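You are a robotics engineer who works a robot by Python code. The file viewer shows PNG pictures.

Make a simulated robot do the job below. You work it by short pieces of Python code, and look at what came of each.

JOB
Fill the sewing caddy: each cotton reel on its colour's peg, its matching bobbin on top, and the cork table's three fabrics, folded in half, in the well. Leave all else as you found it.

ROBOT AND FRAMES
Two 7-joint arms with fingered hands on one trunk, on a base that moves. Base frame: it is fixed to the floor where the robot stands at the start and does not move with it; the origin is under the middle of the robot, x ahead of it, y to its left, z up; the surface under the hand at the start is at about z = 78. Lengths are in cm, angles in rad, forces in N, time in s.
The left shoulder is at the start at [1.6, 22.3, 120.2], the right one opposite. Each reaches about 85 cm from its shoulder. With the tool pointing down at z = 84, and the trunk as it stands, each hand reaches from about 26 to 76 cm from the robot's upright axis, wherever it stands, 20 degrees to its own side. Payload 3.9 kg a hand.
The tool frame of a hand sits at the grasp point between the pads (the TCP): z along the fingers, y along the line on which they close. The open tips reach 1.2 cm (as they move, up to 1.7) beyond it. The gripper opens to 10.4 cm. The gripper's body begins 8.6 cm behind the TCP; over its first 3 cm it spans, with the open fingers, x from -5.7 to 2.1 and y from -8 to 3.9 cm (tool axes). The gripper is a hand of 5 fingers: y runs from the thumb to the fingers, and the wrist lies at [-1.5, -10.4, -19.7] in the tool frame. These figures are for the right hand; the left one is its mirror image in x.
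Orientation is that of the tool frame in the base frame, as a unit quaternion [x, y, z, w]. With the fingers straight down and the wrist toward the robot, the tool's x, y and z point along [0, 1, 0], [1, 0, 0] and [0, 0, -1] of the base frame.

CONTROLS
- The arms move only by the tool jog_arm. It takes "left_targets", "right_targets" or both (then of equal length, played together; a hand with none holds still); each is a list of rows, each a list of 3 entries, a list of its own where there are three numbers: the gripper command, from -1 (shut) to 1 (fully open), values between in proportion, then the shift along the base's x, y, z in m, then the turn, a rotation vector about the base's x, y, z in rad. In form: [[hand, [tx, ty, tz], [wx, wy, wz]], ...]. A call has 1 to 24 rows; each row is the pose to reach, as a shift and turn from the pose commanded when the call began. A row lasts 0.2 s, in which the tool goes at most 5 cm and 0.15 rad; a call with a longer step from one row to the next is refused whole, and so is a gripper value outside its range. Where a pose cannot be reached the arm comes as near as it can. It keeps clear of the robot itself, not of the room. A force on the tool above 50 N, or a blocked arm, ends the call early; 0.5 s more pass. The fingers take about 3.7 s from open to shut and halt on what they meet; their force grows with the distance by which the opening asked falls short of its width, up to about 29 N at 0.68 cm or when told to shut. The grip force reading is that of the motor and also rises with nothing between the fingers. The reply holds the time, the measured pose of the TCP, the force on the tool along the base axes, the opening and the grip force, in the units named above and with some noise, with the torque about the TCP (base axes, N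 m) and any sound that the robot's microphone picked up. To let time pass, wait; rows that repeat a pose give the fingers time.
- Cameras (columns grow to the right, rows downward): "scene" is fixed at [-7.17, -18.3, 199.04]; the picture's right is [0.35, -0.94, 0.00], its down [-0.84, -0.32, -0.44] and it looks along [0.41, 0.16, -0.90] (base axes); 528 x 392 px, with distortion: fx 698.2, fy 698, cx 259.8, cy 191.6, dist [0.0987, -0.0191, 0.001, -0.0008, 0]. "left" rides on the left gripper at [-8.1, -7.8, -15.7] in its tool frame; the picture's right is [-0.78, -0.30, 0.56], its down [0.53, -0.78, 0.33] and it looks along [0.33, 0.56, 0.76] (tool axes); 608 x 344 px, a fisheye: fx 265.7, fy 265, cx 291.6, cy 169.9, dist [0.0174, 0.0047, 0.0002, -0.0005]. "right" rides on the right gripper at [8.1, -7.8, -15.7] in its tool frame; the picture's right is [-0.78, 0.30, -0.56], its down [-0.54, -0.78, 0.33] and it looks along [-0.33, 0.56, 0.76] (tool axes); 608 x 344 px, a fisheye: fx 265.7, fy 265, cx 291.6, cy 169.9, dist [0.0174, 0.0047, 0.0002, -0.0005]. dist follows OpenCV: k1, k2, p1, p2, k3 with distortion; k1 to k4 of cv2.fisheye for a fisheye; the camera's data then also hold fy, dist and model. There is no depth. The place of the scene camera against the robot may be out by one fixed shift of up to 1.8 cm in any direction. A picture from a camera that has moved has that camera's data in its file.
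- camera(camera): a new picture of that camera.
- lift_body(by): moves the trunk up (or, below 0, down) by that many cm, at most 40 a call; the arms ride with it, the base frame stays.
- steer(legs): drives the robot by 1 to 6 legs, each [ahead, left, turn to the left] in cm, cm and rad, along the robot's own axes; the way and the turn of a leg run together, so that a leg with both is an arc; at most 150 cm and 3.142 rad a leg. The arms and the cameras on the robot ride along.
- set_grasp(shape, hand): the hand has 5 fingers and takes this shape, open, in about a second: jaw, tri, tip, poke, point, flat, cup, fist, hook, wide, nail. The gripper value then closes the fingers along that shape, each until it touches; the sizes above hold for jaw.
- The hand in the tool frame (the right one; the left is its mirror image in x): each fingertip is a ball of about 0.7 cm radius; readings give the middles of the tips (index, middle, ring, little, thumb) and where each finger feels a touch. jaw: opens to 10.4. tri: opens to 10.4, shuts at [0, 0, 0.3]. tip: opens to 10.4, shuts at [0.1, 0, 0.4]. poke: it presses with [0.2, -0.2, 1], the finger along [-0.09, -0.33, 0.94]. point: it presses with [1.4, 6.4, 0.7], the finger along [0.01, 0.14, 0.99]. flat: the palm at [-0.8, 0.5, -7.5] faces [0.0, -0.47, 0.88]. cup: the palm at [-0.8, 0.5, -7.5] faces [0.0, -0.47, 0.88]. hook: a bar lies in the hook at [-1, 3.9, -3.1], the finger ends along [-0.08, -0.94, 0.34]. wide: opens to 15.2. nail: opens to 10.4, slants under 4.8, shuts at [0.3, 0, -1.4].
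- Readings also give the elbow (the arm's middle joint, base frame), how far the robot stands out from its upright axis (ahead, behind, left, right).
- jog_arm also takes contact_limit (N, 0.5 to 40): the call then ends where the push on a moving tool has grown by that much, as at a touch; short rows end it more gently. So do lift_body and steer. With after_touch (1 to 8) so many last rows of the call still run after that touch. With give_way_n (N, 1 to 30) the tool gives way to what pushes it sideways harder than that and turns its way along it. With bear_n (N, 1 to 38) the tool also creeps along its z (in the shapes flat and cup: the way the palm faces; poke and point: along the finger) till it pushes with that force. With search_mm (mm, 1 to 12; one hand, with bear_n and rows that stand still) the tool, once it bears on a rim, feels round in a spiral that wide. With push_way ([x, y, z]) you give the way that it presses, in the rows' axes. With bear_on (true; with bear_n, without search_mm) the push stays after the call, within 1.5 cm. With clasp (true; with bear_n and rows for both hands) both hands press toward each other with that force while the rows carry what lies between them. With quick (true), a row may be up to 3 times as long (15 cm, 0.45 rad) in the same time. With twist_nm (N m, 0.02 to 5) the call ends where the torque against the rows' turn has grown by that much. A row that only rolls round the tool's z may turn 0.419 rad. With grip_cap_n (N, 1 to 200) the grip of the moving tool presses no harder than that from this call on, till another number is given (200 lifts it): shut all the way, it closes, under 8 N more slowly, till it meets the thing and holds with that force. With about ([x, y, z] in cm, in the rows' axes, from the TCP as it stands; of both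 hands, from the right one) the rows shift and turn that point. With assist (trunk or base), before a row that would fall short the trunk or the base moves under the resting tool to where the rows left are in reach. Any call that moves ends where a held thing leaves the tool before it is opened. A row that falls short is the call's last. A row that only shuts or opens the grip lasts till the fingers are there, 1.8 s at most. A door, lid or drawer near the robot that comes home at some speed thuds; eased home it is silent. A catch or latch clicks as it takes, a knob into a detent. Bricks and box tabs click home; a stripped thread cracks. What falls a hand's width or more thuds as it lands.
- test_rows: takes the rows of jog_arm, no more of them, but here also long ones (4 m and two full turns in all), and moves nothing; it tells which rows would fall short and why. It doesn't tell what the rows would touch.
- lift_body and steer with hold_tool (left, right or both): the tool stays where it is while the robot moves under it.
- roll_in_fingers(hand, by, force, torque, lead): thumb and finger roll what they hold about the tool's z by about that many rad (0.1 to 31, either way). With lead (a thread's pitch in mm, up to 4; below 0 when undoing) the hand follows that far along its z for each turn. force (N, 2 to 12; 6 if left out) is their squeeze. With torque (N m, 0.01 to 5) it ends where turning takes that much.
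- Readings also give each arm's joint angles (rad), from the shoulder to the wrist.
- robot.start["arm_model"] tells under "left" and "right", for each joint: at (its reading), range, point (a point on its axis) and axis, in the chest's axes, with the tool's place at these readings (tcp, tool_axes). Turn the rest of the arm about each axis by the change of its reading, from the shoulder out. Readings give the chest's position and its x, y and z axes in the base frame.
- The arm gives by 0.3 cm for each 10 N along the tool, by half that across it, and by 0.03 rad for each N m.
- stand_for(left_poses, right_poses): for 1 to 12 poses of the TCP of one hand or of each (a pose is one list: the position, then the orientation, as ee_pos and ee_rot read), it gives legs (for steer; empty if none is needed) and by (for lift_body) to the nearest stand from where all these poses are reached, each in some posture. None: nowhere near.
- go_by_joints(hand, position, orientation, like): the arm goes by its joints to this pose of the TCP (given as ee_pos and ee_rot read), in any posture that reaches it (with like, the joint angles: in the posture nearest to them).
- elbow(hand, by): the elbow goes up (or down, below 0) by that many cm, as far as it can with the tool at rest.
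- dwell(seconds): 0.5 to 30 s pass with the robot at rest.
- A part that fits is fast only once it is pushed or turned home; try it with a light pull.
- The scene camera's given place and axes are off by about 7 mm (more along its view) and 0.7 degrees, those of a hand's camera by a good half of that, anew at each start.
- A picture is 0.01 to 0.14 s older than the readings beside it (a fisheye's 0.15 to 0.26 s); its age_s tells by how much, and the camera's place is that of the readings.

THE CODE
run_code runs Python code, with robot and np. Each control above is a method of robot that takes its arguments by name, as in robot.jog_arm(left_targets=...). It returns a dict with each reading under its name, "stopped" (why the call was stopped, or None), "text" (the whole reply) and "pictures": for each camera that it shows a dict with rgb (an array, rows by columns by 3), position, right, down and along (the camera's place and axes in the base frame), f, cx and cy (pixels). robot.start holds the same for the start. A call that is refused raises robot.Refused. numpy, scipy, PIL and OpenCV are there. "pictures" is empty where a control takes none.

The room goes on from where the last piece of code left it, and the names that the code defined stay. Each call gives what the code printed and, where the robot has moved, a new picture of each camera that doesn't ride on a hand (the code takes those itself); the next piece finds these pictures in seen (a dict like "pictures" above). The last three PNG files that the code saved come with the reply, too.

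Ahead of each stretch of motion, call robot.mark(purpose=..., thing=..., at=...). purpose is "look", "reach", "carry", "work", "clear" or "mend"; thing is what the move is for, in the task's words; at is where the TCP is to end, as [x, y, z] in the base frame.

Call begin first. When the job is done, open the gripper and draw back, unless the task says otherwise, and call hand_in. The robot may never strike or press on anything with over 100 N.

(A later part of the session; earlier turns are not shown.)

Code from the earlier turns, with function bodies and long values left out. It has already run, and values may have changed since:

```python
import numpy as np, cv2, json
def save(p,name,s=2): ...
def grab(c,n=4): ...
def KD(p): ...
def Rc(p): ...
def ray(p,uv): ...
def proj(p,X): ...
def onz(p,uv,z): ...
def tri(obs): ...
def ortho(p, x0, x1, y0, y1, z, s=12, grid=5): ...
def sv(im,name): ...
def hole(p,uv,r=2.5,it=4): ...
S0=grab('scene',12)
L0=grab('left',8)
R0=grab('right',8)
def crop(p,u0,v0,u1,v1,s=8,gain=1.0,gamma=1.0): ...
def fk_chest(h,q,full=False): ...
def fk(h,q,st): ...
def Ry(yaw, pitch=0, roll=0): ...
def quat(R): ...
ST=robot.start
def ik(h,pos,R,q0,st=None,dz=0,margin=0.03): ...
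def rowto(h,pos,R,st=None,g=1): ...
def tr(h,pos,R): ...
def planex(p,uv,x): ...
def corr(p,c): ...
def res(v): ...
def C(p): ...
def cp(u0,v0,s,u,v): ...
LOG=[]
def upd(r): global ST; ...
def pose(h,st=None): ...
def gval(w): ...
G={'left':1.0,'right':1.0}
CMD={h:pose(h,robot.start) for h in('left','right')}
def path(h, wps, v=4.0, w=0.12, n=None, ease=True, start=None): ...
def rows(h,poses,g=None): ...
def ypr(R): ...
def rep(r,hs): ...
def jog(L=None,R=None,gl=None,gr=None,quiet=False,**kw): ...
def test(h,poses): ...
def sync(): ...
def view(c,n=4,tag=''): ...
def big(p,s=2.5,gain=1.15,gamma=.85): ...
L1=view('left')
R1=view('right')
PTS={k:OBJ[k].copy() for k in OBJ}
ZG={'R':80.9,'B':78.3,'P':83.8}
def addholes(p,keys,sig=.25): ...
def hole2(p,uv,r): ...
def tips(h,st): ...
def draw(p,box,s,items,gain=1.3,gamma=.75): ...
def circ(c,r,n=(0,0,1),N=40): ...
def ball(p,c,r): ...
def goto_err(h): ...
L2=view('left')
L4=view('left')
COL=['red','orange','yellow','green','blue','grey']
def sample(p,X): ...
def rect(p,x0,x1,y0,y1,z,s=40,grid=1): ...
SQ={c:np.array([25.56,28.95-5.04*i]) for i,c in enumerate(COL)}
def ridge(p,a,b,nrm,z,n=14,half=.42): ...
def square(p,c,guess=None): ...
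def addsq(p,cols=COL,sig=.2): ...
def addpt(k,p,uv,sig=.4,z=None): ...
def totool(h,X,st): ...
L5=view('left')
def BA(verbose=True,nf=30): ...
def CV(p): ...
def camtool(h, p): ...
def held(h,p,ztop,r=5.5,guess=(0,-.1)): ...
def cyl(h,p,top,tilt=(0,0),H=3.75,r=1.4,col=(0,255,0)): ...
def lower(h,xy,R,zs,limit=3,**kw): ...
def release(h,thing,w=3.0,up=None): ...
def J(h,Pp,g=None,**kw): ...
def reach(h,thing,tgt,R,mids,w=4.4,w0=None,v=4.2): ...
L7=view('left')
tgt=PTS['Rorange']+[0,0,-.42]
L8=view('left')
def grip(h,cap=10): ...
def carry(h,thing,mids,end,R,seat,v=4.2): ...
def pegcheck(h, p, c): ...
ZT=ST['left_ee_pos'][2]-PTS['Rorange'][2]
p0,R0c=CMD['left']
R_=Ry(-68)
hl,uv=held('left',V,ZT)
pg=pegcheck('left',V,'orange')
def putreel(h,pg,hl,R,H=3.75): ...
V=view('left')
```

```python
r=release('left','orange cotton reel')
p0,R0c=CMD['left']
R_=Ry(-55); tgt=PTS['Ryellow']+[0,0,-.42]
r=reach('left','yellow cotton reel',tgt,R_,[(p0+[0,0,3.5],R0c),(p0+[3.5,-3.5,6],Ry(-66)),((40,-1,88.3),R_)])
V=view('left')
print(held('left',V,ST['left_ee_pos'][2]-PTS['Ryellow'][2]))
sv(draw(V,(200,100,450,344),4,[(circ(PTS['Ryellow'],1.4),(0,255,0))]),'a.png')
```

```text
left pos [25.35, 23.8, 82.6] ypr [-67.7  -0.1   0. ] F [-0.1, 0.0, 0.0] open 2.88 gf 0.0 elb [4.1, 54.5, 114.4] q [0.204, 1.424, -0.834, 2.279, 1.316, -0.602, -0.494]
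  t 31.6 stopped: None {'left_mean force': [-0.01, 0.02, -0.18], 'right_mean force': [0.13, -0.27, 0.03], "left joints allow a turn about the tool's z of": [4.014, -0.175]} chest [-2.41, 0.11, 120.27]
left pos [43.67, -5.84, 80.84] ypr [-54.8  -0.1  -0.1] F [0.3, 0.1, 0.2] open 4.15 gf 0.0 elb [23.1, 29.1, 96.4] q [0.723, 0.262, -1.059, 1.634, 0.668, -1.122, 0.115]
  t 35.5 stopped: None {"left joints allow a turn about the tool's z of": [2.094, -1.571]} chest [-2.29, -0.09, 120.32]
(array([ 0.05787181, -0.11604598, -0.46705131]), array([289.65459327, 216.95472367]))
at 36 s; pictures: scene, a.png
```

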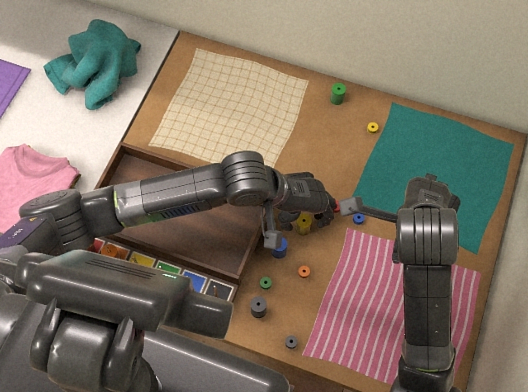

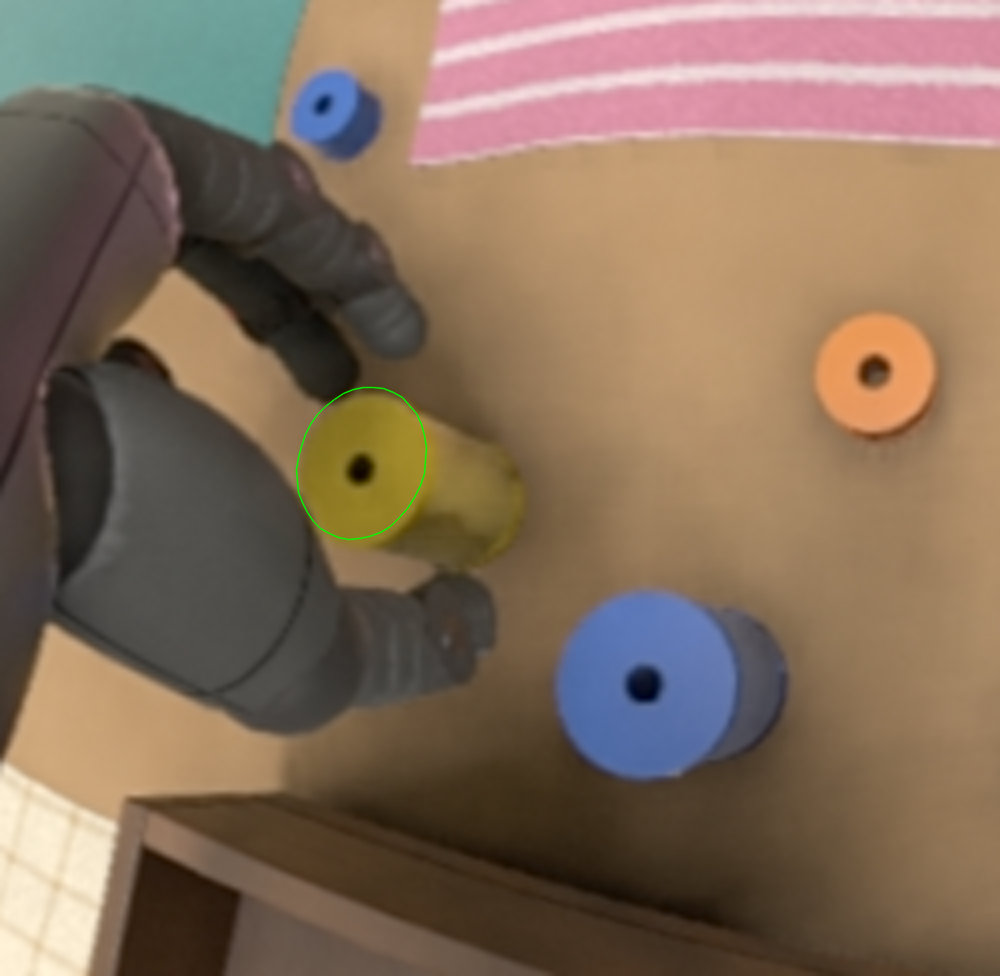

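```python
def hover_check(h,c,ZT,H=3.75,r=1.4,hr=5.5,guess=(0,-.1)):
    V=view(h);hl,uv=held(h,V,ZT,hr,guess);pg=pegcheck(h,V,c);w=pose(h)[0]+pose(h)[1]@hl
    print('held',hl.round(2),'peg',pg.round(2),'thing',w.round(2))
    box=(230,130,400,290) if h=='left' else (190,130,360,290)
    sv(draw(V,box,6,cyl(h,V,hl,H=H,r=r)+[(np.array([pg,np.r_[pg[:2],ZG['Q']]]),(0,255,255))]),'a.png'); return V,hl,pg
r=grip('left');ZT=ST['left_ee_pos'][2]-PTS['Ryellow'][2]
p0,R0c=CMD['left'];R_=Ry(-69)
r=carry('left','yellow cotton reel',[(p0+[0,0,5],R0c),((40,1,89),Ry(-60)),((30.5,14.5,89),Ry(-68))],np.r_[PTS['Pyellow'][:2]+[.03,-.1],88.7],R_,82.6)
V,hl,pg=hover_check('left','yellow',ZT)
```

```text
grip 1.86 10.5 [[-0.75, 1.14, 0.4], [0.76, 1.21, 0.51], None, None, [0.05, -1.32, 0.35]] [0.2, -0.1, 0.3]
left pos [25.35, 18.99, 88.83] ypr [-69.2  -0.1  -0.1] F [0.2, -0.1, -0.3] open 1.86 gf 9.6 elb [5.8, 53.9, 112.3] q [0.347, 1.339, -0.761, 2.445, 1.253, -0.85, -0.25]
  t 39.8 stopped: None {'left_touch': [[-0.7, 1.06, 0.43], [0.82, 1.15, 0.33], None, None, [0.06, -1.39, 0.29]], "left joints allow a turn about the tool's z of": [4.014, -0.175]} chest [-2.38, 0.08, 120.29]
yellow [-0.02  0.07] green [-0.04  0.08] blue [-0.05  0.08] 
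held [ 0.03  0.09 -0.47] peg [25.4  19.05 84.55] thing [25.41 18.91 89.3 ]
at 40 s; pictures: scene, a.png
```

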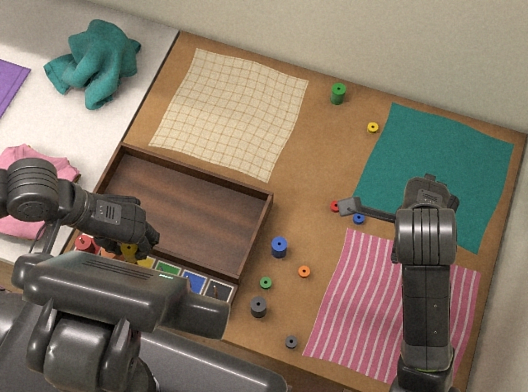

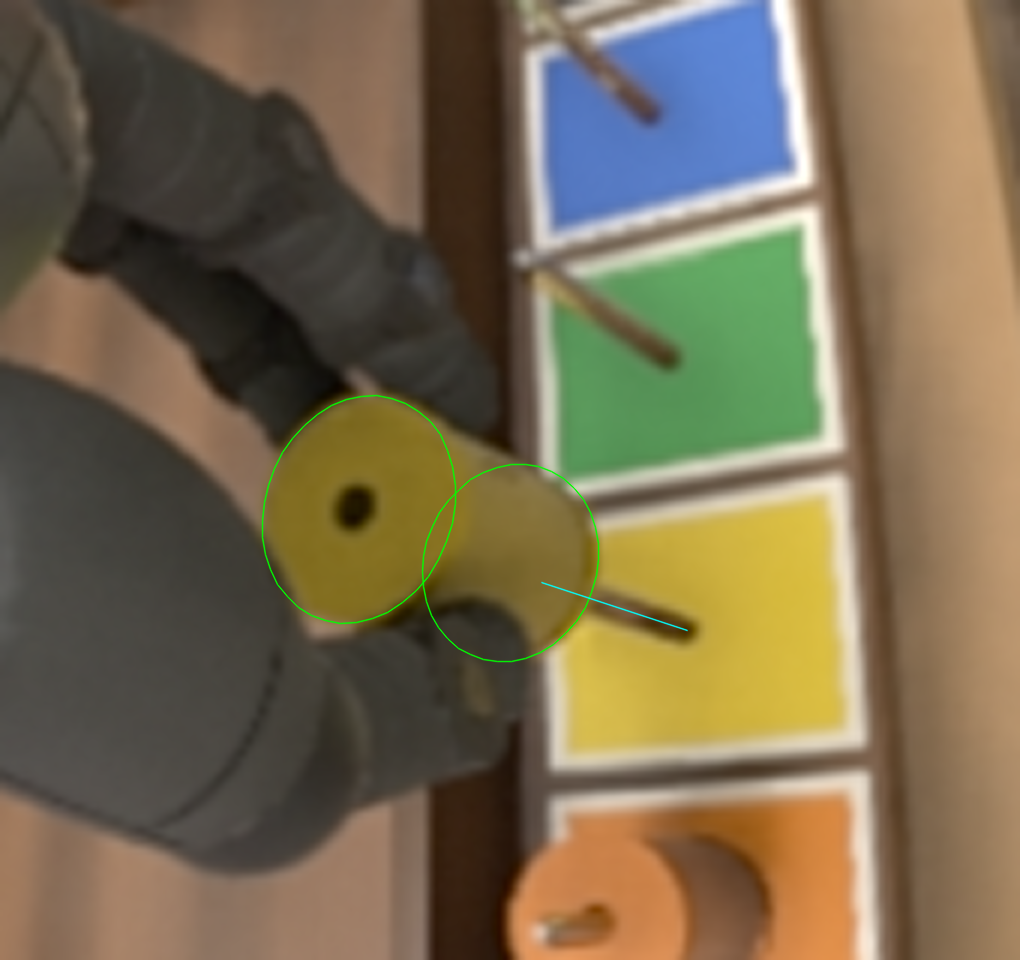

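```python
r=putreel('left',pg,hl,Ry(-69))
V=view('left');sv(draw(V,(230,130,400,290),5,[]),'a.png')
g=PTS['Rgreen']+[0,0,-.4]
print('wall x',onz(C(R0),[(470/2,97/2),(560/2,162/2)],77.55).round(1),onz(C(L0),[(800/2,20/2)],77.55).round(1),onz(C(S0),[(900/3,201/3),(1575/3,400/3)],77.55).round(1))
for h,y,pt in [('right',15,15),('right',15,20),('right',15,25),('right',15,30),('right',0,25),('left',-20,20),('left',-20,30),('left',-20,40),('right',10,0),('right',10,10)]:
    print(h,y,pt,test(h,[(g+[-5,0,6],Ry(y,pt)),(g,Ry(y,pt))]))
```

```text
left pos [25.32, 19.12, 82.58] ypr [-69.1  -0.2  -0.2] F [0.1, -0.5, -0.1] open 1.95 gf 9.2 elb [5.5, 53.0, 109.3] q [0.248, 1.257, -0.843, 2.325, 1.121, -0.757, -0.318]
  t 42.9 stopped: None {'left_touch': [[-0.67, 1.08, 0.43], [0.82, 1.21, 0.39], None, None, [0.04, -1.29, 0.35]], "left joints allow a turn about the tool's z of": [4.189, -0.698]} chest [-2.4, 0.09, 120.29]
seat 82.60104419407207
wall x [[ 77.5  -8.7  77.6]
 [ 77.6 -20.4  77.6]] [[ 77.9 -12.7  77.6]] [[ 78.2   6.7  77.5]
 [ 78.3 -40.   77.6]]
right 15 15 every row is in reach
right 15 20 every row is in reach
right 15 25 every row is in reach
right 15 30 every row is in reach
right 0 25 every row is in reach
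left -20 20 left hand would fall short: row 2 (row 2: the arm is stretched; short by 1.0 cm and 0.0 rad; the last pose is in reach with the trunk moved by -10.0 cm; with assist the robot looks for a place from which the rows are in reach)
left -20 30 every row is in reach
left -20 40 every row is in reach
right 10 0 right hand would fall short: row 2 (row 2: the arm is stretched; short by 4.2 cm and 0.0 rad; the last pose is in reach with the trunk moved by -20.0 cm; with assist the robot looks for a place from which the rows are in reach)
right 10 10 right hand would fall short: row 2 (row 2: the arm is stretched; short by 1.2 cm and 0.0 rad; the last pose is in reach with the trunk moved by -15.0 cm; with assist the robot looks for a place from which the rows are in reach)
at 43 s; pictures: scene, a.png
```

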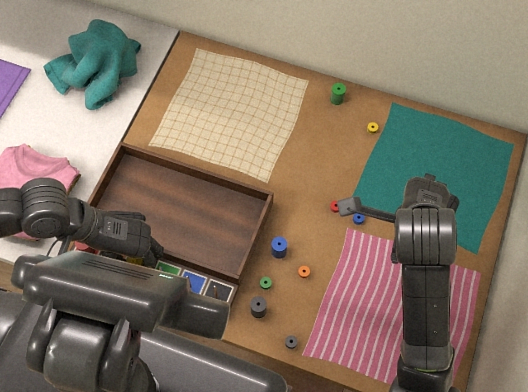

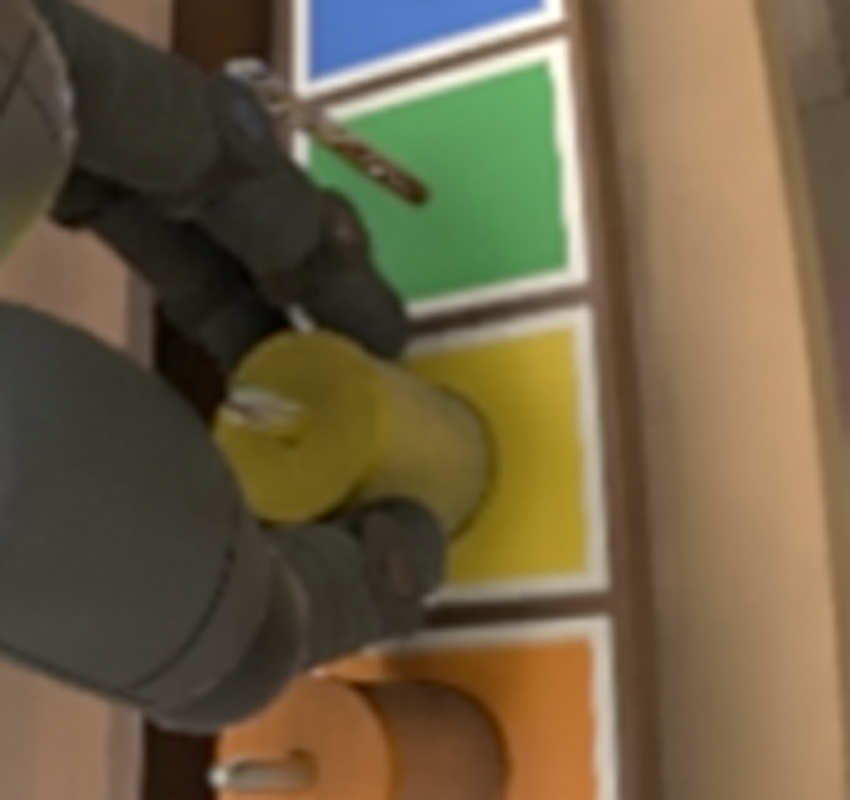

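```python
r=release('left','yellow cotton reel')
p0,R0c=CMD['left']
R_=Ry(-35); tgt=PTS['Rblue']+[0,0,-.42]
r=reach('left','blue cotton reel',tgt,R_,[(p0+[0,0,3.5],R0c),(p0+[3.5,-4,5.8],Ry(-63)),((35.5,1,88.2),Ry(-42))],w=4.2)
V=view('left')
print(held('left',V,ST['left_ee_pos'][2]-PTS['Rblue'][2]))
sv(draw(V,(200,100,450,344),4,[(circ(PTS['Rblue'],1.4),(0,255,0))]),'a.png')
```

```text
left pos [25.37, 19.03, 82.54] ypr [-69.1  -0.2  -0.2] F [-0.3, 0.2, -0.3] open 2.88 gf 0.0 elb [5.5, 53.0, 109.2] q [0.25, 1.253, -0.843, 2.323, 1.117, -0.761, -0.316]
  t 45.3 stopped: None {'left_mean force': [0.14, -0.29, -0.14], 'right_mean force': [0.09, -0.34, -0.05], "left joints allow a turn about the tool's z of": [4.189, -0.698]} chest [-2.4, 0.08, 120.29]
left pos [37.75, -3.21, 80.91] ypr [-35.1  -0.   -0.3] F [-0.1, -0.2, -0.1] open 4.09 gf 0.1 elb [17.9, 30.8, 93.1] q [0.531, 0.316, -1.054, 1.937, 0.286, -1.325, 0.56]
  t 48.9 stopped: None {"left joints allow a turn about the tool's z of": [3.665, -1.222]} chest [-2.33, -0.07, 120.29]
(array([ 0.10024113,  0.01274969, -0.39626991]), array([289.23462375, 216.15258249]))
at 49 s; pictures: scene, a.png
```

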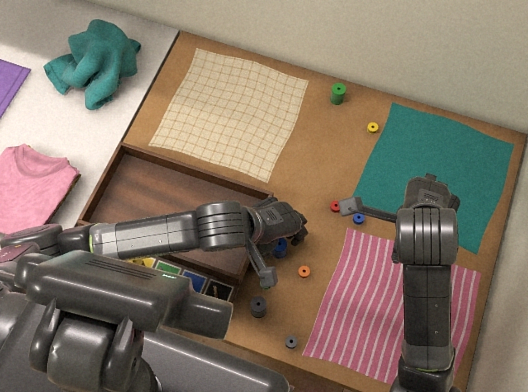

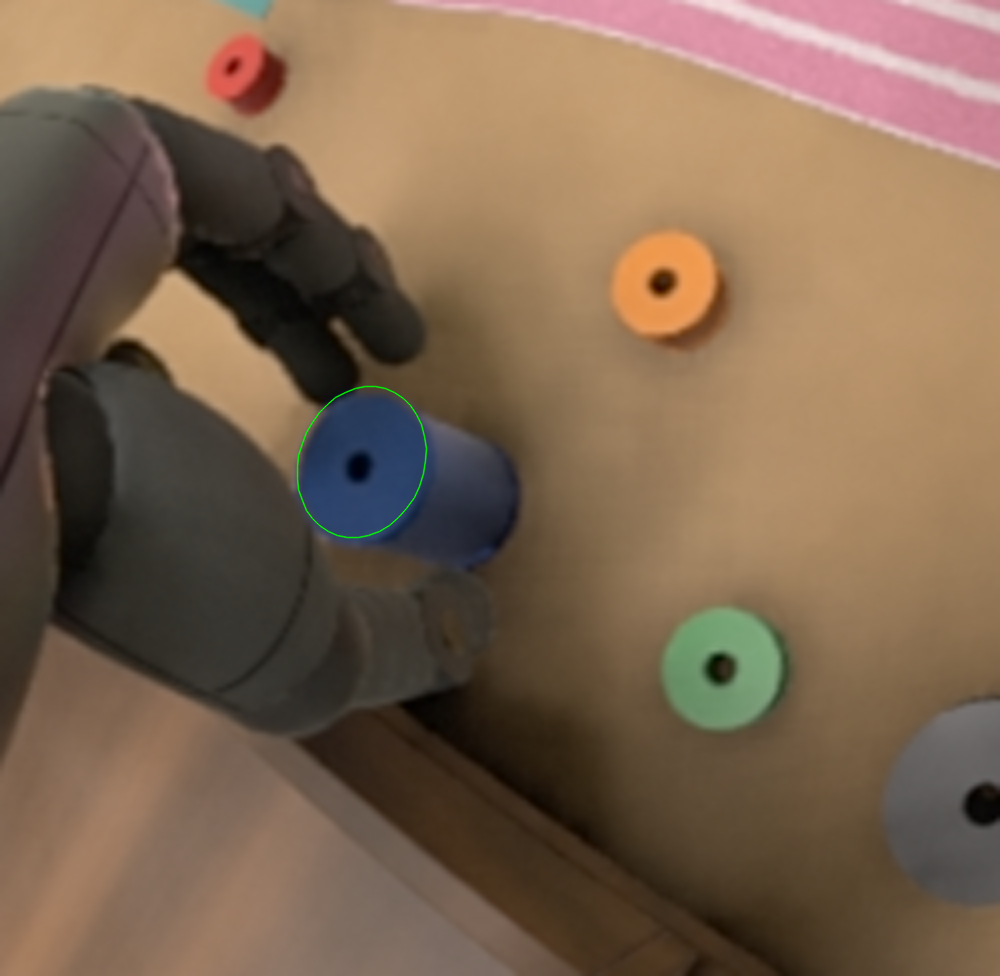

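```python
r=grip('left');ZT=ST['left_ee_pos'][2]-PTS['Rblue'][2]
p0,R0c=CMD['left'];R_=Ry(-69)
r=carry('left','blue cotton reel',[(p0+[0,-.1,5.5],Ry(-39)),((34.5,2,88.9),Ry(-55))],np.r_[PTS['Pblue'][:2]+[.03,-.05],88.7],R_,82.6)
V,hl,pg=hover_check('left','blue',ZT)
```

```text
grip 1.89 10.1 [[-0.69, 1.03, 0.45], [0.91, 1.17, 0.41], None, None, [0.25, -1.38, 0.34]] [0.0, -0.2, -0.3]
left pos [25.5, 8.9, 88.77] ypr [-69.1   0.1   0.1] F [0.1, -0.4, -0.2] open 1.86 gf 9.8 elb [12.7, 46.6, 101.1] q [0.492, 0.883, -0.899, 2.471, 0.916, -1.213, 0.058]
  t 53.4 stopped: None {'left_touch': [[-0.77, 0.98, 0.31], [0.79, 1.19, 0.38], None, None, [0.11, -1.38, 0.31]], "left joints allow a turn about the tool's z of": [4.014, 0.0]} chest [-2.35, 0.03, 120.18]
green [-0.07  0.04] blue [-0.08  0.04] 
held [ 0.11  0.05 -0.41] peg [25.41  9.   84.56] thing [25.62  8.89 89.18]
at 53 s; pictures: scene, a.png
```

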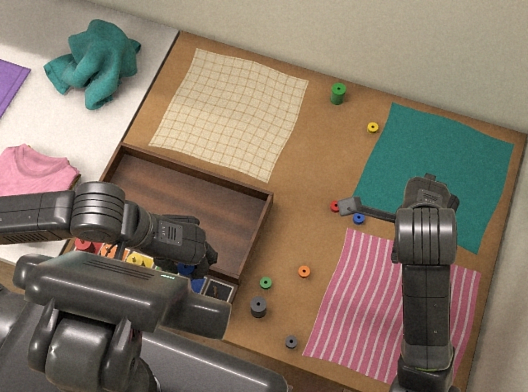

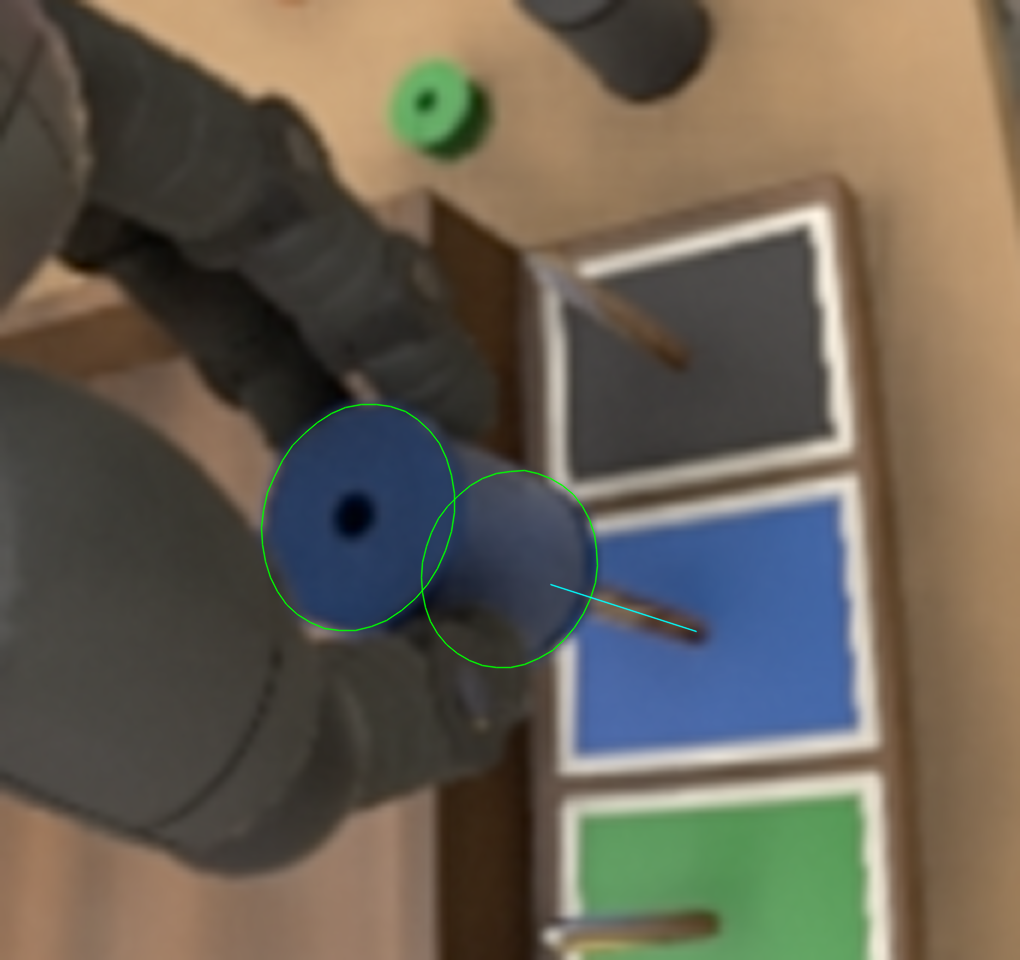

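```python
r=putreel('left',pg,hl,Ry(-69))
V=view('left');sv(draw(V,(230,130,400,290),5,[]),'a.png')
if r['stopped'] is None and r['left_ee_pos'][2]<83:
    r=release('left','blue cotton reel')
    p0,R0c=CMD['left']
    R_=Ry(-58); tgt=PTS['Rgrey']+[0,0,-.42]
    robot.mark(purpose='reach',thing='black cotton reel',at=tgt.round(1).tolist())
    Pp=path('left',[(p0+[0,0,3.2],R0c),(p0+[.2,-3,5],Ry(-66)),(tgt+[0,1.5,6.3],R_),(tgt+[0,0,2.5],R_)],v=3.5)+[(tgt+[0,0,z],R_) for z in(1.1,.2,-.1)]
    print(test('left',Pp)); print([p.round(1).tolist() for p,_ in Pp])
```

```text
left pos [25.28, 9.0, 82.65] ypr [-69.1   0.1   0.1] F [0.1, 0.2, 0.1] open 1.83 gf 10.1 elb [10.1, 46.6, 99.8] q [0.367, 0.885, -0.967, 2.358, 0.789, -1.058, -0.031]
  t 56.4 stopped: None {'left_touch': [[-0.75, 1.03, 0.36], [0.77, 1.17, 0.4], None, None, [0.13, -1.38, 0.31]], "left joints allow a turn about the tool's z of": [4.538, -1.745]} chest [-2.37, 0.03, 120.17]
seat 82.66182559199419
left pos [25.29, 9.01, 82.67] ypr [-69.1   0.1   0.1] F [0.0, 0.0, 0.2] open 2.85 gf 0.1 elb [10.1, 46.6, 99.8] q [0.367, 0.887, -0.967, 2.358, 0.789, -1.058, -0.03]
  t 57.9 stopped: None {'left_mean force': [0.07, -0.05, 0.14], 'right_mean force': [0.11, -0.41, 0.26], "left joints allow a turn about the tool's z of": [4.538, -1.745]} chest [-2.37, 0.03, 120.18]
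every row is in reach
[[25.3, 9.0, 84.4], [25.4, 7.8, 87.0], [25.6, 4.7, 87.6], [25.9, 1.5, 87.5], [26.2, -1.7, 87.3], [26.2, -3.4, 84.8], [26.2, -3.7, 83.4], [26.2, -3.7, 82.0], [26.2, -3.7, 81.1], [26.2, -3.7, 80.8]]
at 58 s; pictures: scene, a.png
```

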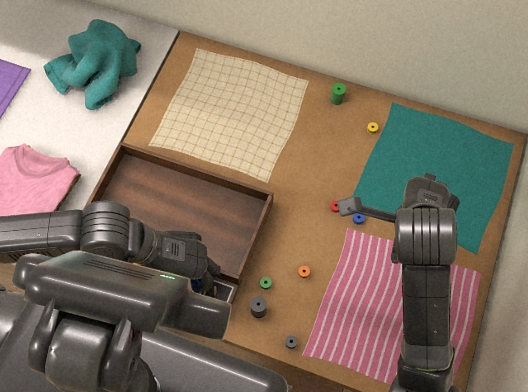

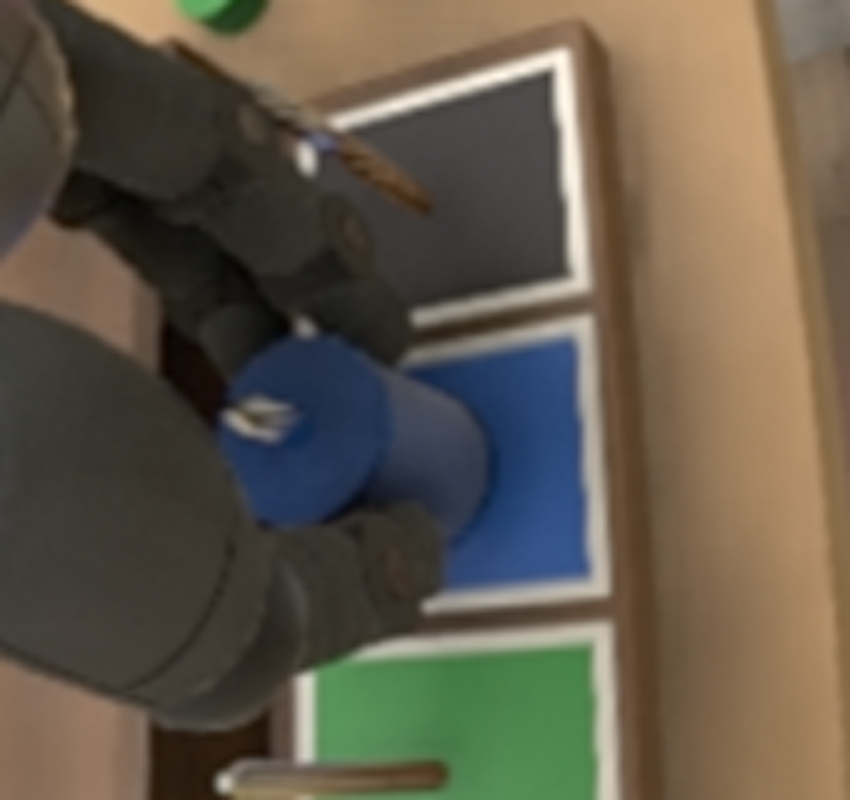

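```python
Pp=[(p0+[0,0,1.6],R0c)]+path('left',[(p0+[0,0,3.8],R0c),(p0+[.2,-3,5.2],Ry(-66)),(tgt+[0,1.5,6.3],R_),(tgt+[0,0,2.5],R_)],v=3.0,ease=False,start=(p0+[0,0,1.6],R0c))+[(tgt+[0,0,z],R_) for z in(1.1,.2,-.1)]
print([p.round(1).tolist() for p,_ in Pp])
r=J('left',Pp,np.interp(np.arange(len(Pp)),[1,5],[G['left'],gval(4.2)]))
V=view('left')
print(held('left',V,ST['left_ee_pos'][2]-PTS['Rgrey'][2]))
sv(draw(V,(200,100,450,344),4,[(circ(PTS['Rgrey'],1.4),(0,255,0))],1.6,.7),'a.png')
```

```text
[[25.3, 9.0, 84.2], [25.3, 8.9, 86.7], [25.5, 6.5, 87.7], [25.7, 3.9, 87.8], [25.9, 1.4, 87.6], [26.2, -1.2, 87.4], [26.2, -3.1, 85.9], [26.2, -3.7, 83.4], [26.2, -3.7, 82.0], [26.2, -3.7, 81.1], [26.2, -3.7, 80.8]]
left pos [26.21, -3.71, 80.88] ypr [-58.1  -0.1   0.1] F [0.1, 0.1, 0.4] open 3.91 gf 0.1 elb [14.2, 34.0, 92.2] q [0.419, 0.421, -1.157, 2.189, 0.363, -1.297, 0.319]
  t 60.5 stopped: None {"left joints allow a turn about the tool's z of": [4.014, -1.396]} chest [-2.35, -0.06, 120.18]
(array([-0.01557302, -0.17812534, -0.4272412 ]), array([290.72868168, 217.34189802]))
at 61 s; pictures: scene, a.png
```

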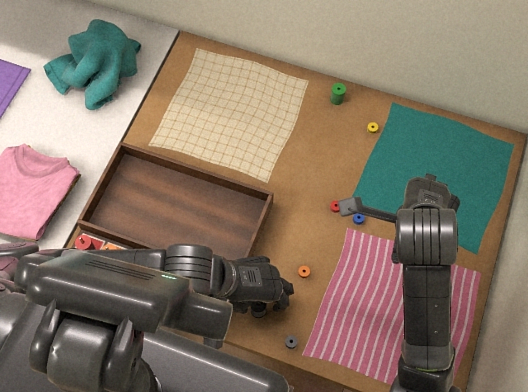

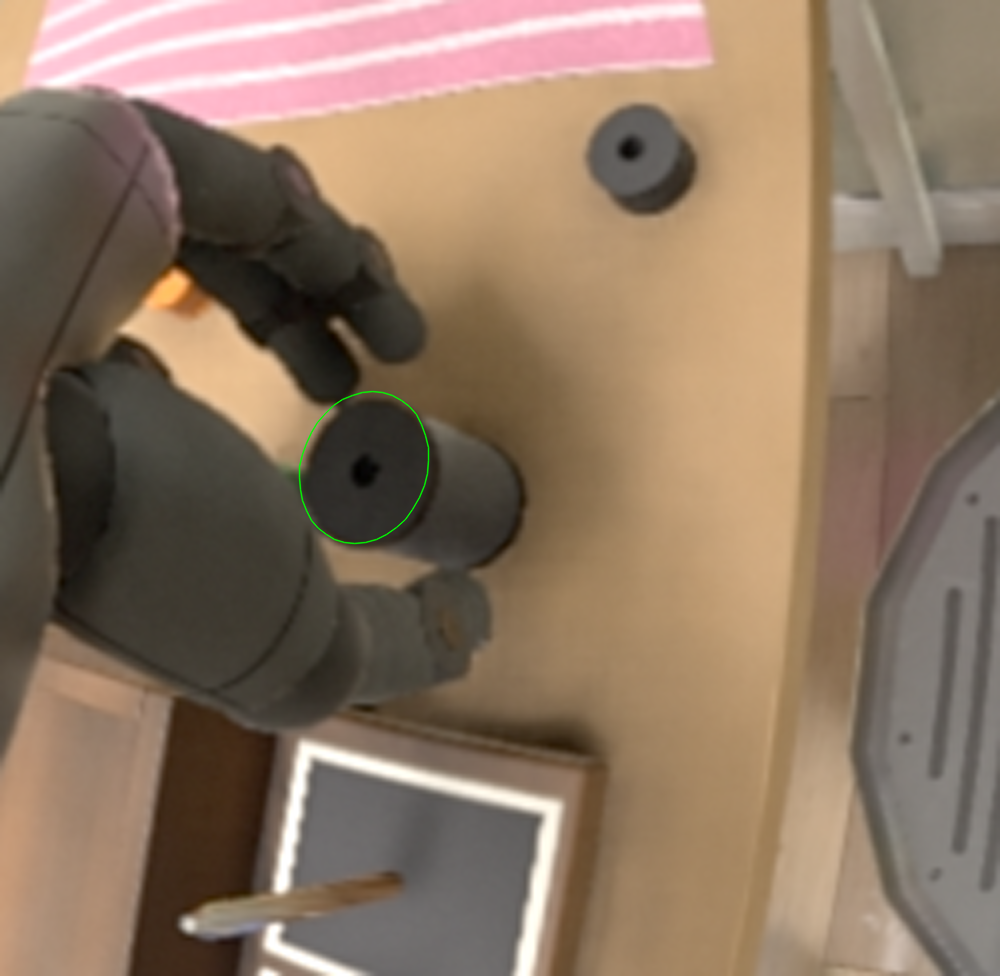

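```python
addholes(V,['Bgrey','Rgrey'])
r=grip('left');ZT=ST['left_ee_pos'][2]-PTS['Rgrey'][2]
p0,R0c=CMD['left'];R_=Ry(-69)
r=carry('left','black cotton reel',[(p0+[0,0,5],Ry(-60)),(p0+[-.2,2.5,7.8],Ry(-64))],np.r_[PTS['Pgrey'][:2]+[-.12,0],88.7],R_,82.6,v=2.6)
V,hl,pg=hover_check('left','grey',ZT)
```

```text
Bgrey [357.4 135.6] [357.1 136.7]; Rgrey [289.8 216.1] [290.7 217.3]; 
grip 2.01 7.9 [[-0.69, 1.14, 0.44], [0.57, 1.33, 0.25], None, None, [0.09, -1.34, 0.32]] [0.2, -0.1, 0.1]
left pos [25.34, 3.96, 88.79] ypr [-68.6   0.2   0.1] F [-0.1, -0.3, -0.1] open 1.89 gf 9.9 elb [15.3, 41.4, 97.2] q [0.517, 0.67, -0.962, 2.442, 0.782, -1.354, 0.145]
  t 64.0 stopped: None {'left_touch': [[-0.6, 1.09, 0.39], [0.49, 1.3, 0.32], None, None, [0.08, -1.34, 0.29]], "left joints allow a turn about the tool's z of": [4.014, -0.349]} chest [-2.35, -0.01, 120.18]
grey [-0.13  0.06] 
held [-0.02  0.14 -0.43] peg [25.38  4.01 84.56] thing [25.37  3.82 89.22]
at 64 s; pictures: scene, a.png
```

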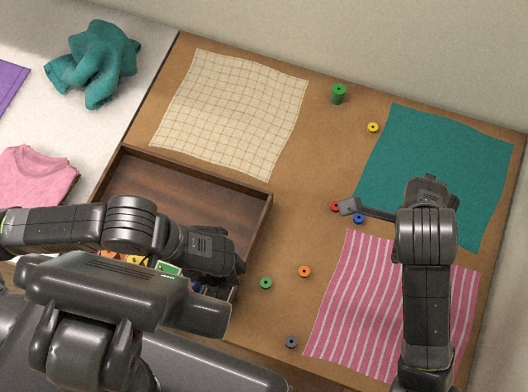

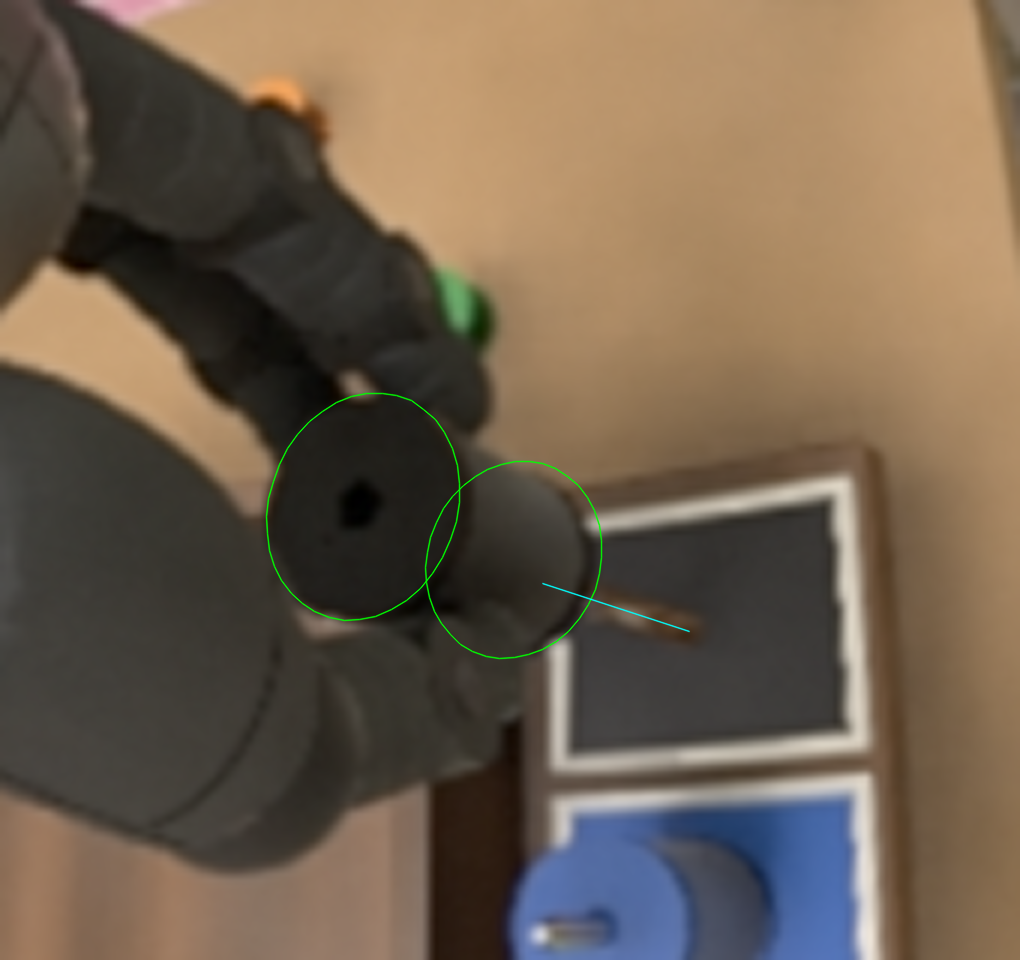

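```python
r=putreel('left',pg,hl+[.04,.05,0],Ry(-69))
V=view('left');sv(draw(V,(230,130,400,290),5,[],1.6,.7),'a.png')
```

```text
left pos [25.27, 4.12, 82.66] ypr [-69.1   0.2  -0. ] F [-0.1, -0.4, 0.0] open 1.83 gf 10.5 elb [12.3, 42.2, 96.3] q [0.401, 0.702, -1.025, 2.325, 0.679, -1.176, 0.044]
  t 67.0 stopped: None {'left_touch': [[-0.62, 1.19, 0.43], [0.6, 1.4, 0.36], None, None, [0.15, -1.3, 0.33]], "left joints allow a turn about the tool's z of": [4.189, -1.571]} chest [-2.36, -0.0, 120.18]
seat 82.64085430674865
at 67 s; pictures: scene, a.png
```

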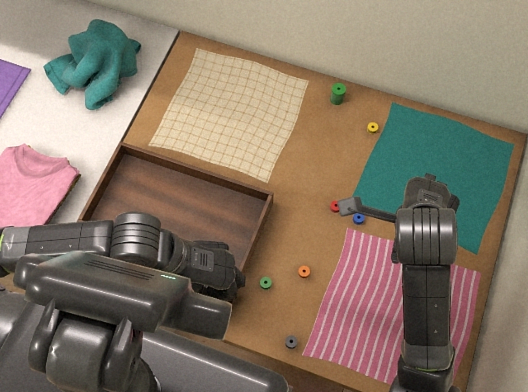

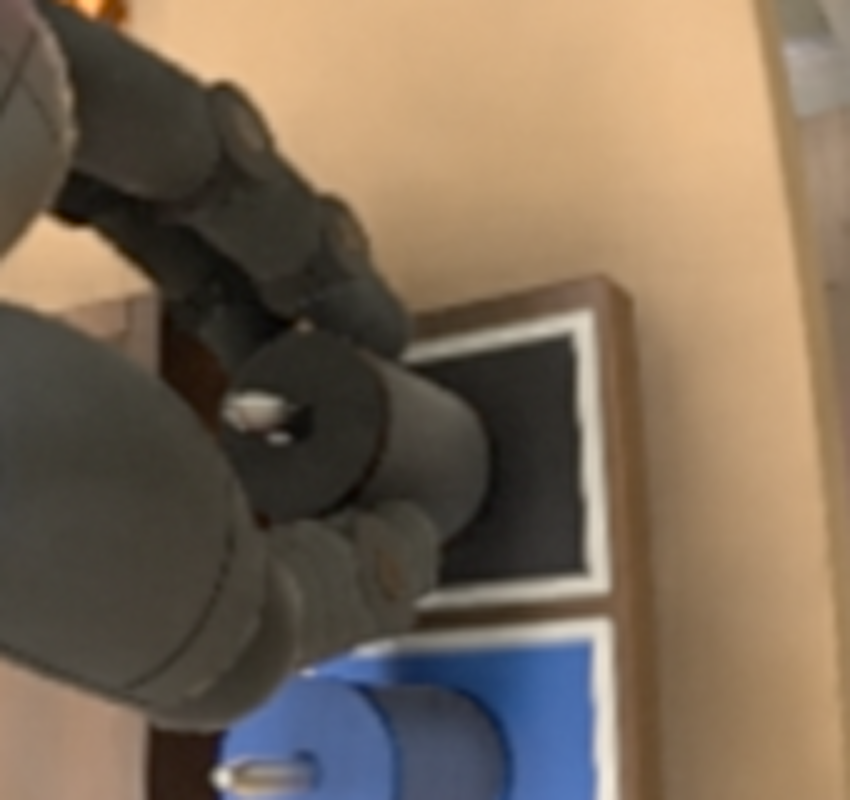

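```python
r=release('left','black cotton reel')
p0,R0c=CMD['left']
robot.mark(purpose='clear',thing='black cotton reel',at=[34,37,91])
Pp=[(p0+[0,0,1.6],R0c)]+path('left',[(p0+[0,0,4],R0c),(p0+[4,5,6],R0c),((34,37,91),Ry(-66))],v=4,start=(p0+[0,0,1.6],R0c))
r=J('left',Pp)
LP=view('left');sv(big(LP),'l.png')
print('skirting',onz(C(L5),np.array([(1030,262),(1130,225),(1400,178),(1440,168)])/2.5,0).round(1))
print('corner',planex(C(R0),np.array([[760,225],[900,140],[1080,35]])/2,77.7).round(1))
print('corner tri',[ (lambda n,o:(o[1]+(-n[0]*(77.7-o[0]))/n[1]))(np.cross(*ray(C(p),np.array(a))),C(p)['position']) for p,a in [(L4,[(450/2.5,5/2.5),(530/2.5,63/2.5)]),(L5,[(345/2.5,8/2.5),(470/2.5,97/2.5)])]])
def sim(h,poses,q=None,st=None,dz=0):
    st=st or ST; q=np.array(st[h+'_joint angles']) if q is None else q; out=[]
    for p,R in poses:
        q,e=ik(h,p,R,q,st,dz,margin=0.0); a=fk(h,q,st)[2]; out.append((a[3]+[0,0,dz],e,q))
    return out
g=PTS['Rgreen']
Pp=path('right',[((48,-13,94),Ry(0,14)),((60,-6,90),Ry(8,22)),(g+[-3,-.7,5.5],Ry(14,23))],v=3.5)
for (p,R),(e,er,q) in zip(Pp,sim('right',Pp)): print(p.round(1),ypr(R),e.round(1),round(er,2),q.round(2))
```

```text
left pos [25.29, 4.13, 82.62] ypr [-69.1   0.2   0.1] F [-0.2, -0.3, -0.1] open 3.07 gf 0.0 elb [12.2, 42.2, 96.3] q [0.4, 0.703, -1.025, 2.323, 0.677, -1.175, 0.042]
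  t 68.5 stopped: None {'left_mean force': [-0.08, -0.23, -0.04], 'right_mean force': [-0.14, -0.25, -0.06], "left joints allow a turn about the tool's z of": [4.189, -1.571]} chest [-2.36, -0.0, 120.18]
left pos [33.91, 36.96, 91.11] ypr [-66.    0.2   0.1] F [0.2, 0.0, -0.3] open 3.07 gf 0.0 elb [3.3, 55.1, 120.3] q [0.302, 1.595, -0.6, 1.92, 2.08, -0.869, -1.103]
  t 72.0 stopped: None {"left joints allow a turn about the tool's z of": [2.618, -0.524]} chest [-2.37, 0.15, 120.18]
skirting [[ 20.7 -39.    0. ]
 [  0.5 -41.3   0. ]
 [-54.6 -37.7  -0. ]
 [-64.5 -38.   -0. ]]
corner [[ 77.7 -39.7  87.8]
 [ 77.7 -39.8 105. ]
 [ 77.7 -40.1 124.1]]
corner tri [np.float64(-36.932731951534436), np.float64(-38.407068154865726)]
[ 42.6 -20.6  97.3] [ 0.   2.5 -0. ] [ 15.9 -31.5  92.2] 0.0 [ 0.43  0.3  -0.18  2.28  0.25 -1.94  0.35]
[ 44.1 -17.8  96.1] [ 0.  7. -0.] [ 15.  -30.3  91.4] 0.0 [ 0.4   0.27 -0.27  2.26  0.14 -1.81  0.39]
[ 46.  -15.2  95. ] [ 0. 11. -0.] [ 14.6 -29.   90.9] 0.0 [ 0.38  0.23 -0.35  2.21  0.03 -1.69  0.42]
[ 48.2 -12.8  93.9] [ 0.  14.2  0. ] [ 14.6 -27.7  90.6] 0.0 [ 0.38  0.19 -0.42  2.13 -0.05 -1.57  0.46]
[ 50.7 -10.8  92.9] [ 1.  16.8  0. ] [ 15.2 -26.7  90.7] 0.0 [ 0.4   0.16 -0.46  2.03 -0.1  -1.45  0.47]
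[53.5 -9.  92. ] [ 2.9 19.1  0.1] [ 16.2 -25.9  91. ] 0.0 [ 0.43  0.14 -0.48  1.92 -0.11 -1.33  0.48]
[56.4 -7.5 91.1] [ 5.3 20.8  0. ] [ 17.5 -25.3  91.7] 0.0 [ 0.48  0.12 -0.5   1.79 -0.09 -1.21  0.47]
[59.4 -6.2 90.2] [ 7.6 21.9  0. ] [ 19.1 -24.6  92.6] 0.0 [ 0.53  0.1  -0.51  1.65 -0.07 -1.1   0.45]
[62.5 -5.2 89.2] [ 9.5 22.4 -0. ] [ 20.9 -23.8  93.8] 0.0 [ 0.6   0.08 -0.51  1.49 -0.03 -0.99  0.42]
[65.7 -4.4 88.2] [11.4 22.7 -0. ] [ 22.9 -23.   95.3] 0.0 [ 0.68  0.05 -0.52  1.31  0.02 -0.88  0.39]
[68.9 -3.8 87.3] [13.2 23.  -0. ] [ 25.2 -22.   97.4] 0.0 [ 0.77  0.02 -0.53  1.11  0.08 -0.75  0.34]
[70.3 -3.6 86.8] [14. 23.  0.] [ 26.2 -21.5  98.6] 0.0 [ 0.82  0.01 -0.53  1.    0.11 -0.69  0.31]
at 72 s; pictures: scene, l.png
```

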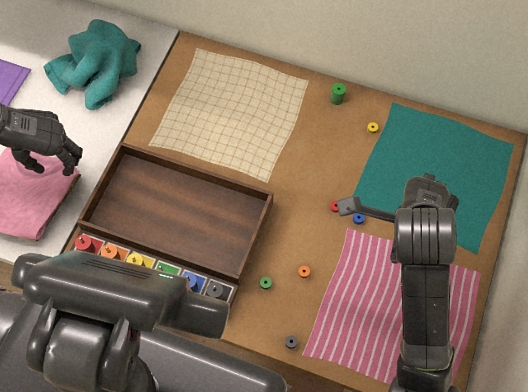

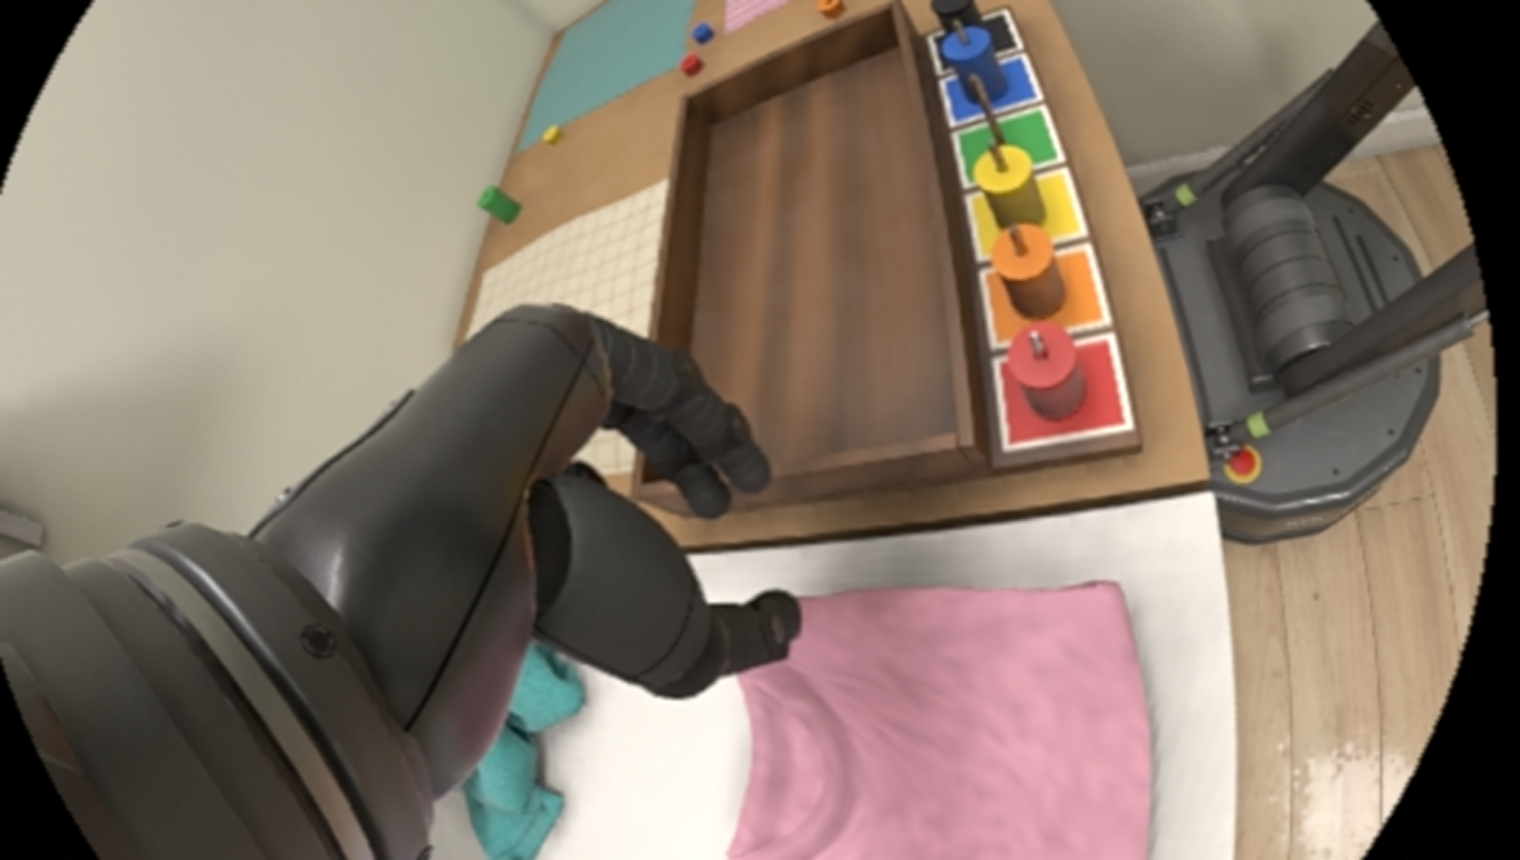

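```python
PL=[(p0+[0,0,1.6],R0c)]+path('left',[(p0+[0,0,4],R0c),(p0+[4,5,6],R0c),((34,37,91),Ry(-66))],v=4,start=(p0+[0,0,1.6],R0c))
print('my model of last left move',sim('left',PL,st=LOG[-2])[-1], ST['left_elbow'])
g=PTS['Rgreen']
robot.mark(purpose='reach',thing='green cotton reel',at=(g+[0,0,-.7]).round(1).tolist())
r=upd(robot.set_grasp(shape='tri',hand='right'))
CMD['right']=pose('right')
PR=path('right',[((48,-13,94),Ry(0,14)),((60,-6,90),Ry(8,22)),(g+[-3,-.7,5.5],Ry(14,23))],v=3.5)
print(test('right',PR))
r=J('right',PR[:3],[.8,.65,.5]);print(r['stands out'])
RA=view('right')
```

```text
my model of last left move (array([  3.35267834,  55.06889204, 119.89963413]), np.float64(5.962565807802235e-06), array([ 0.29016534,  1.58229853, -0.58566469,  1.90749686,  2.07083074,
       -0.88166134, -1.10139001])) [3.3, 55.1, 120.3]
every row is in reach
right pos [46.04, -15.23, 95.03] ypr [ 0.1 11.1 -0.1] F [-0.5, -0.2, 0.0] open 7.75 gf 0.1 elb [14.7, -29.2, 90.8] q [0.38, 0.232, -0.349, 2.215, 0.037, -1.686, 0.419]
  t 74.7 stopped: None {"right joints allow a turn about the tool's z of": [1.047, -4.189]} chest [-2.37, 0.18, 120.18]
[52.0, 36.0, 61.0, 36.0]
at 75 s; pictures: scene
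```

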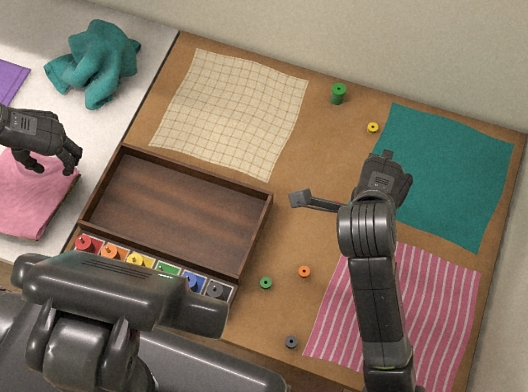

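```python
def intool_x(h,p,uvs,x):
    pos,R=pose(h,p['st']); q=C(p); d=ray(q,uvs)@R; o=R.T@(q['position']-pos); t=(x-o[0])/d[:,0]; return o+d*t[:,None]
def toolside(h,p,x=-.9,s=50):
    pos,R=pose(h,p['st']); ys=np.arange(-9,9,1/s); zs=np.arange(-13,3,1/s); Y,Z=np.meshgrid(ys,zs)
    X=np.c_[np.full(Y.size,x),Y.ravel(),Z.ravel()]@R.T+pos; uv=proj(C(p),X).astype(np.float32)
    im=cv2.remap(p['f32'].astype(np.float32),uv[:,0].reshape(Y.shape),uv[:,1].reshape(Y.shape),cv2.INTER_CUBIC)
    im=(255*(np.clip(im*1.5,0,255)/255)**.7).astype(np.uint8)
    for y in range(-9,9): cv2.line(im,(int((y+9)*s),0),(int((y+9)*s),im.shape[0]),(200,200,200),1);cv2.putText(im,str(y),(int((y+9)*s)+2,12),0,.45,(0,255,255))
    for z in range(-13,3): cv2.line(im,(0,int((z+13)*s)),(im.shape[1],int((z+13)*s)),(200,200,200),1);cv2.putText(im,str(z),(2,int((z+13)*s)-2),0,.45,(0,255,255))
    return im
sv(np.hstack([toolside('left',L2,-.9,45),toolside('left',L2,0,45)]),'a.png')
q=dict(R1);q['st']=L1['st'];sv(toolside('left',q,-.9,45),'b.png')
addholes(RA,['Bred','Bblue','Borange','Byellow','Rgreen']);sv(big(RA,2),'r.png')
```

```text
Bred [183.5 217.1] [184.9 216.7]; Bblue [213.7 240.8] [214.9 240.4]; Borange [122.2 322.3] [124.  321.9]; Byellow [240.2 130.4] [240.7 130.5]; Rgreen [214.7  78.3] [215.4  78.6];
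at 75 s; pictures: a.png, b.png, r.png
```

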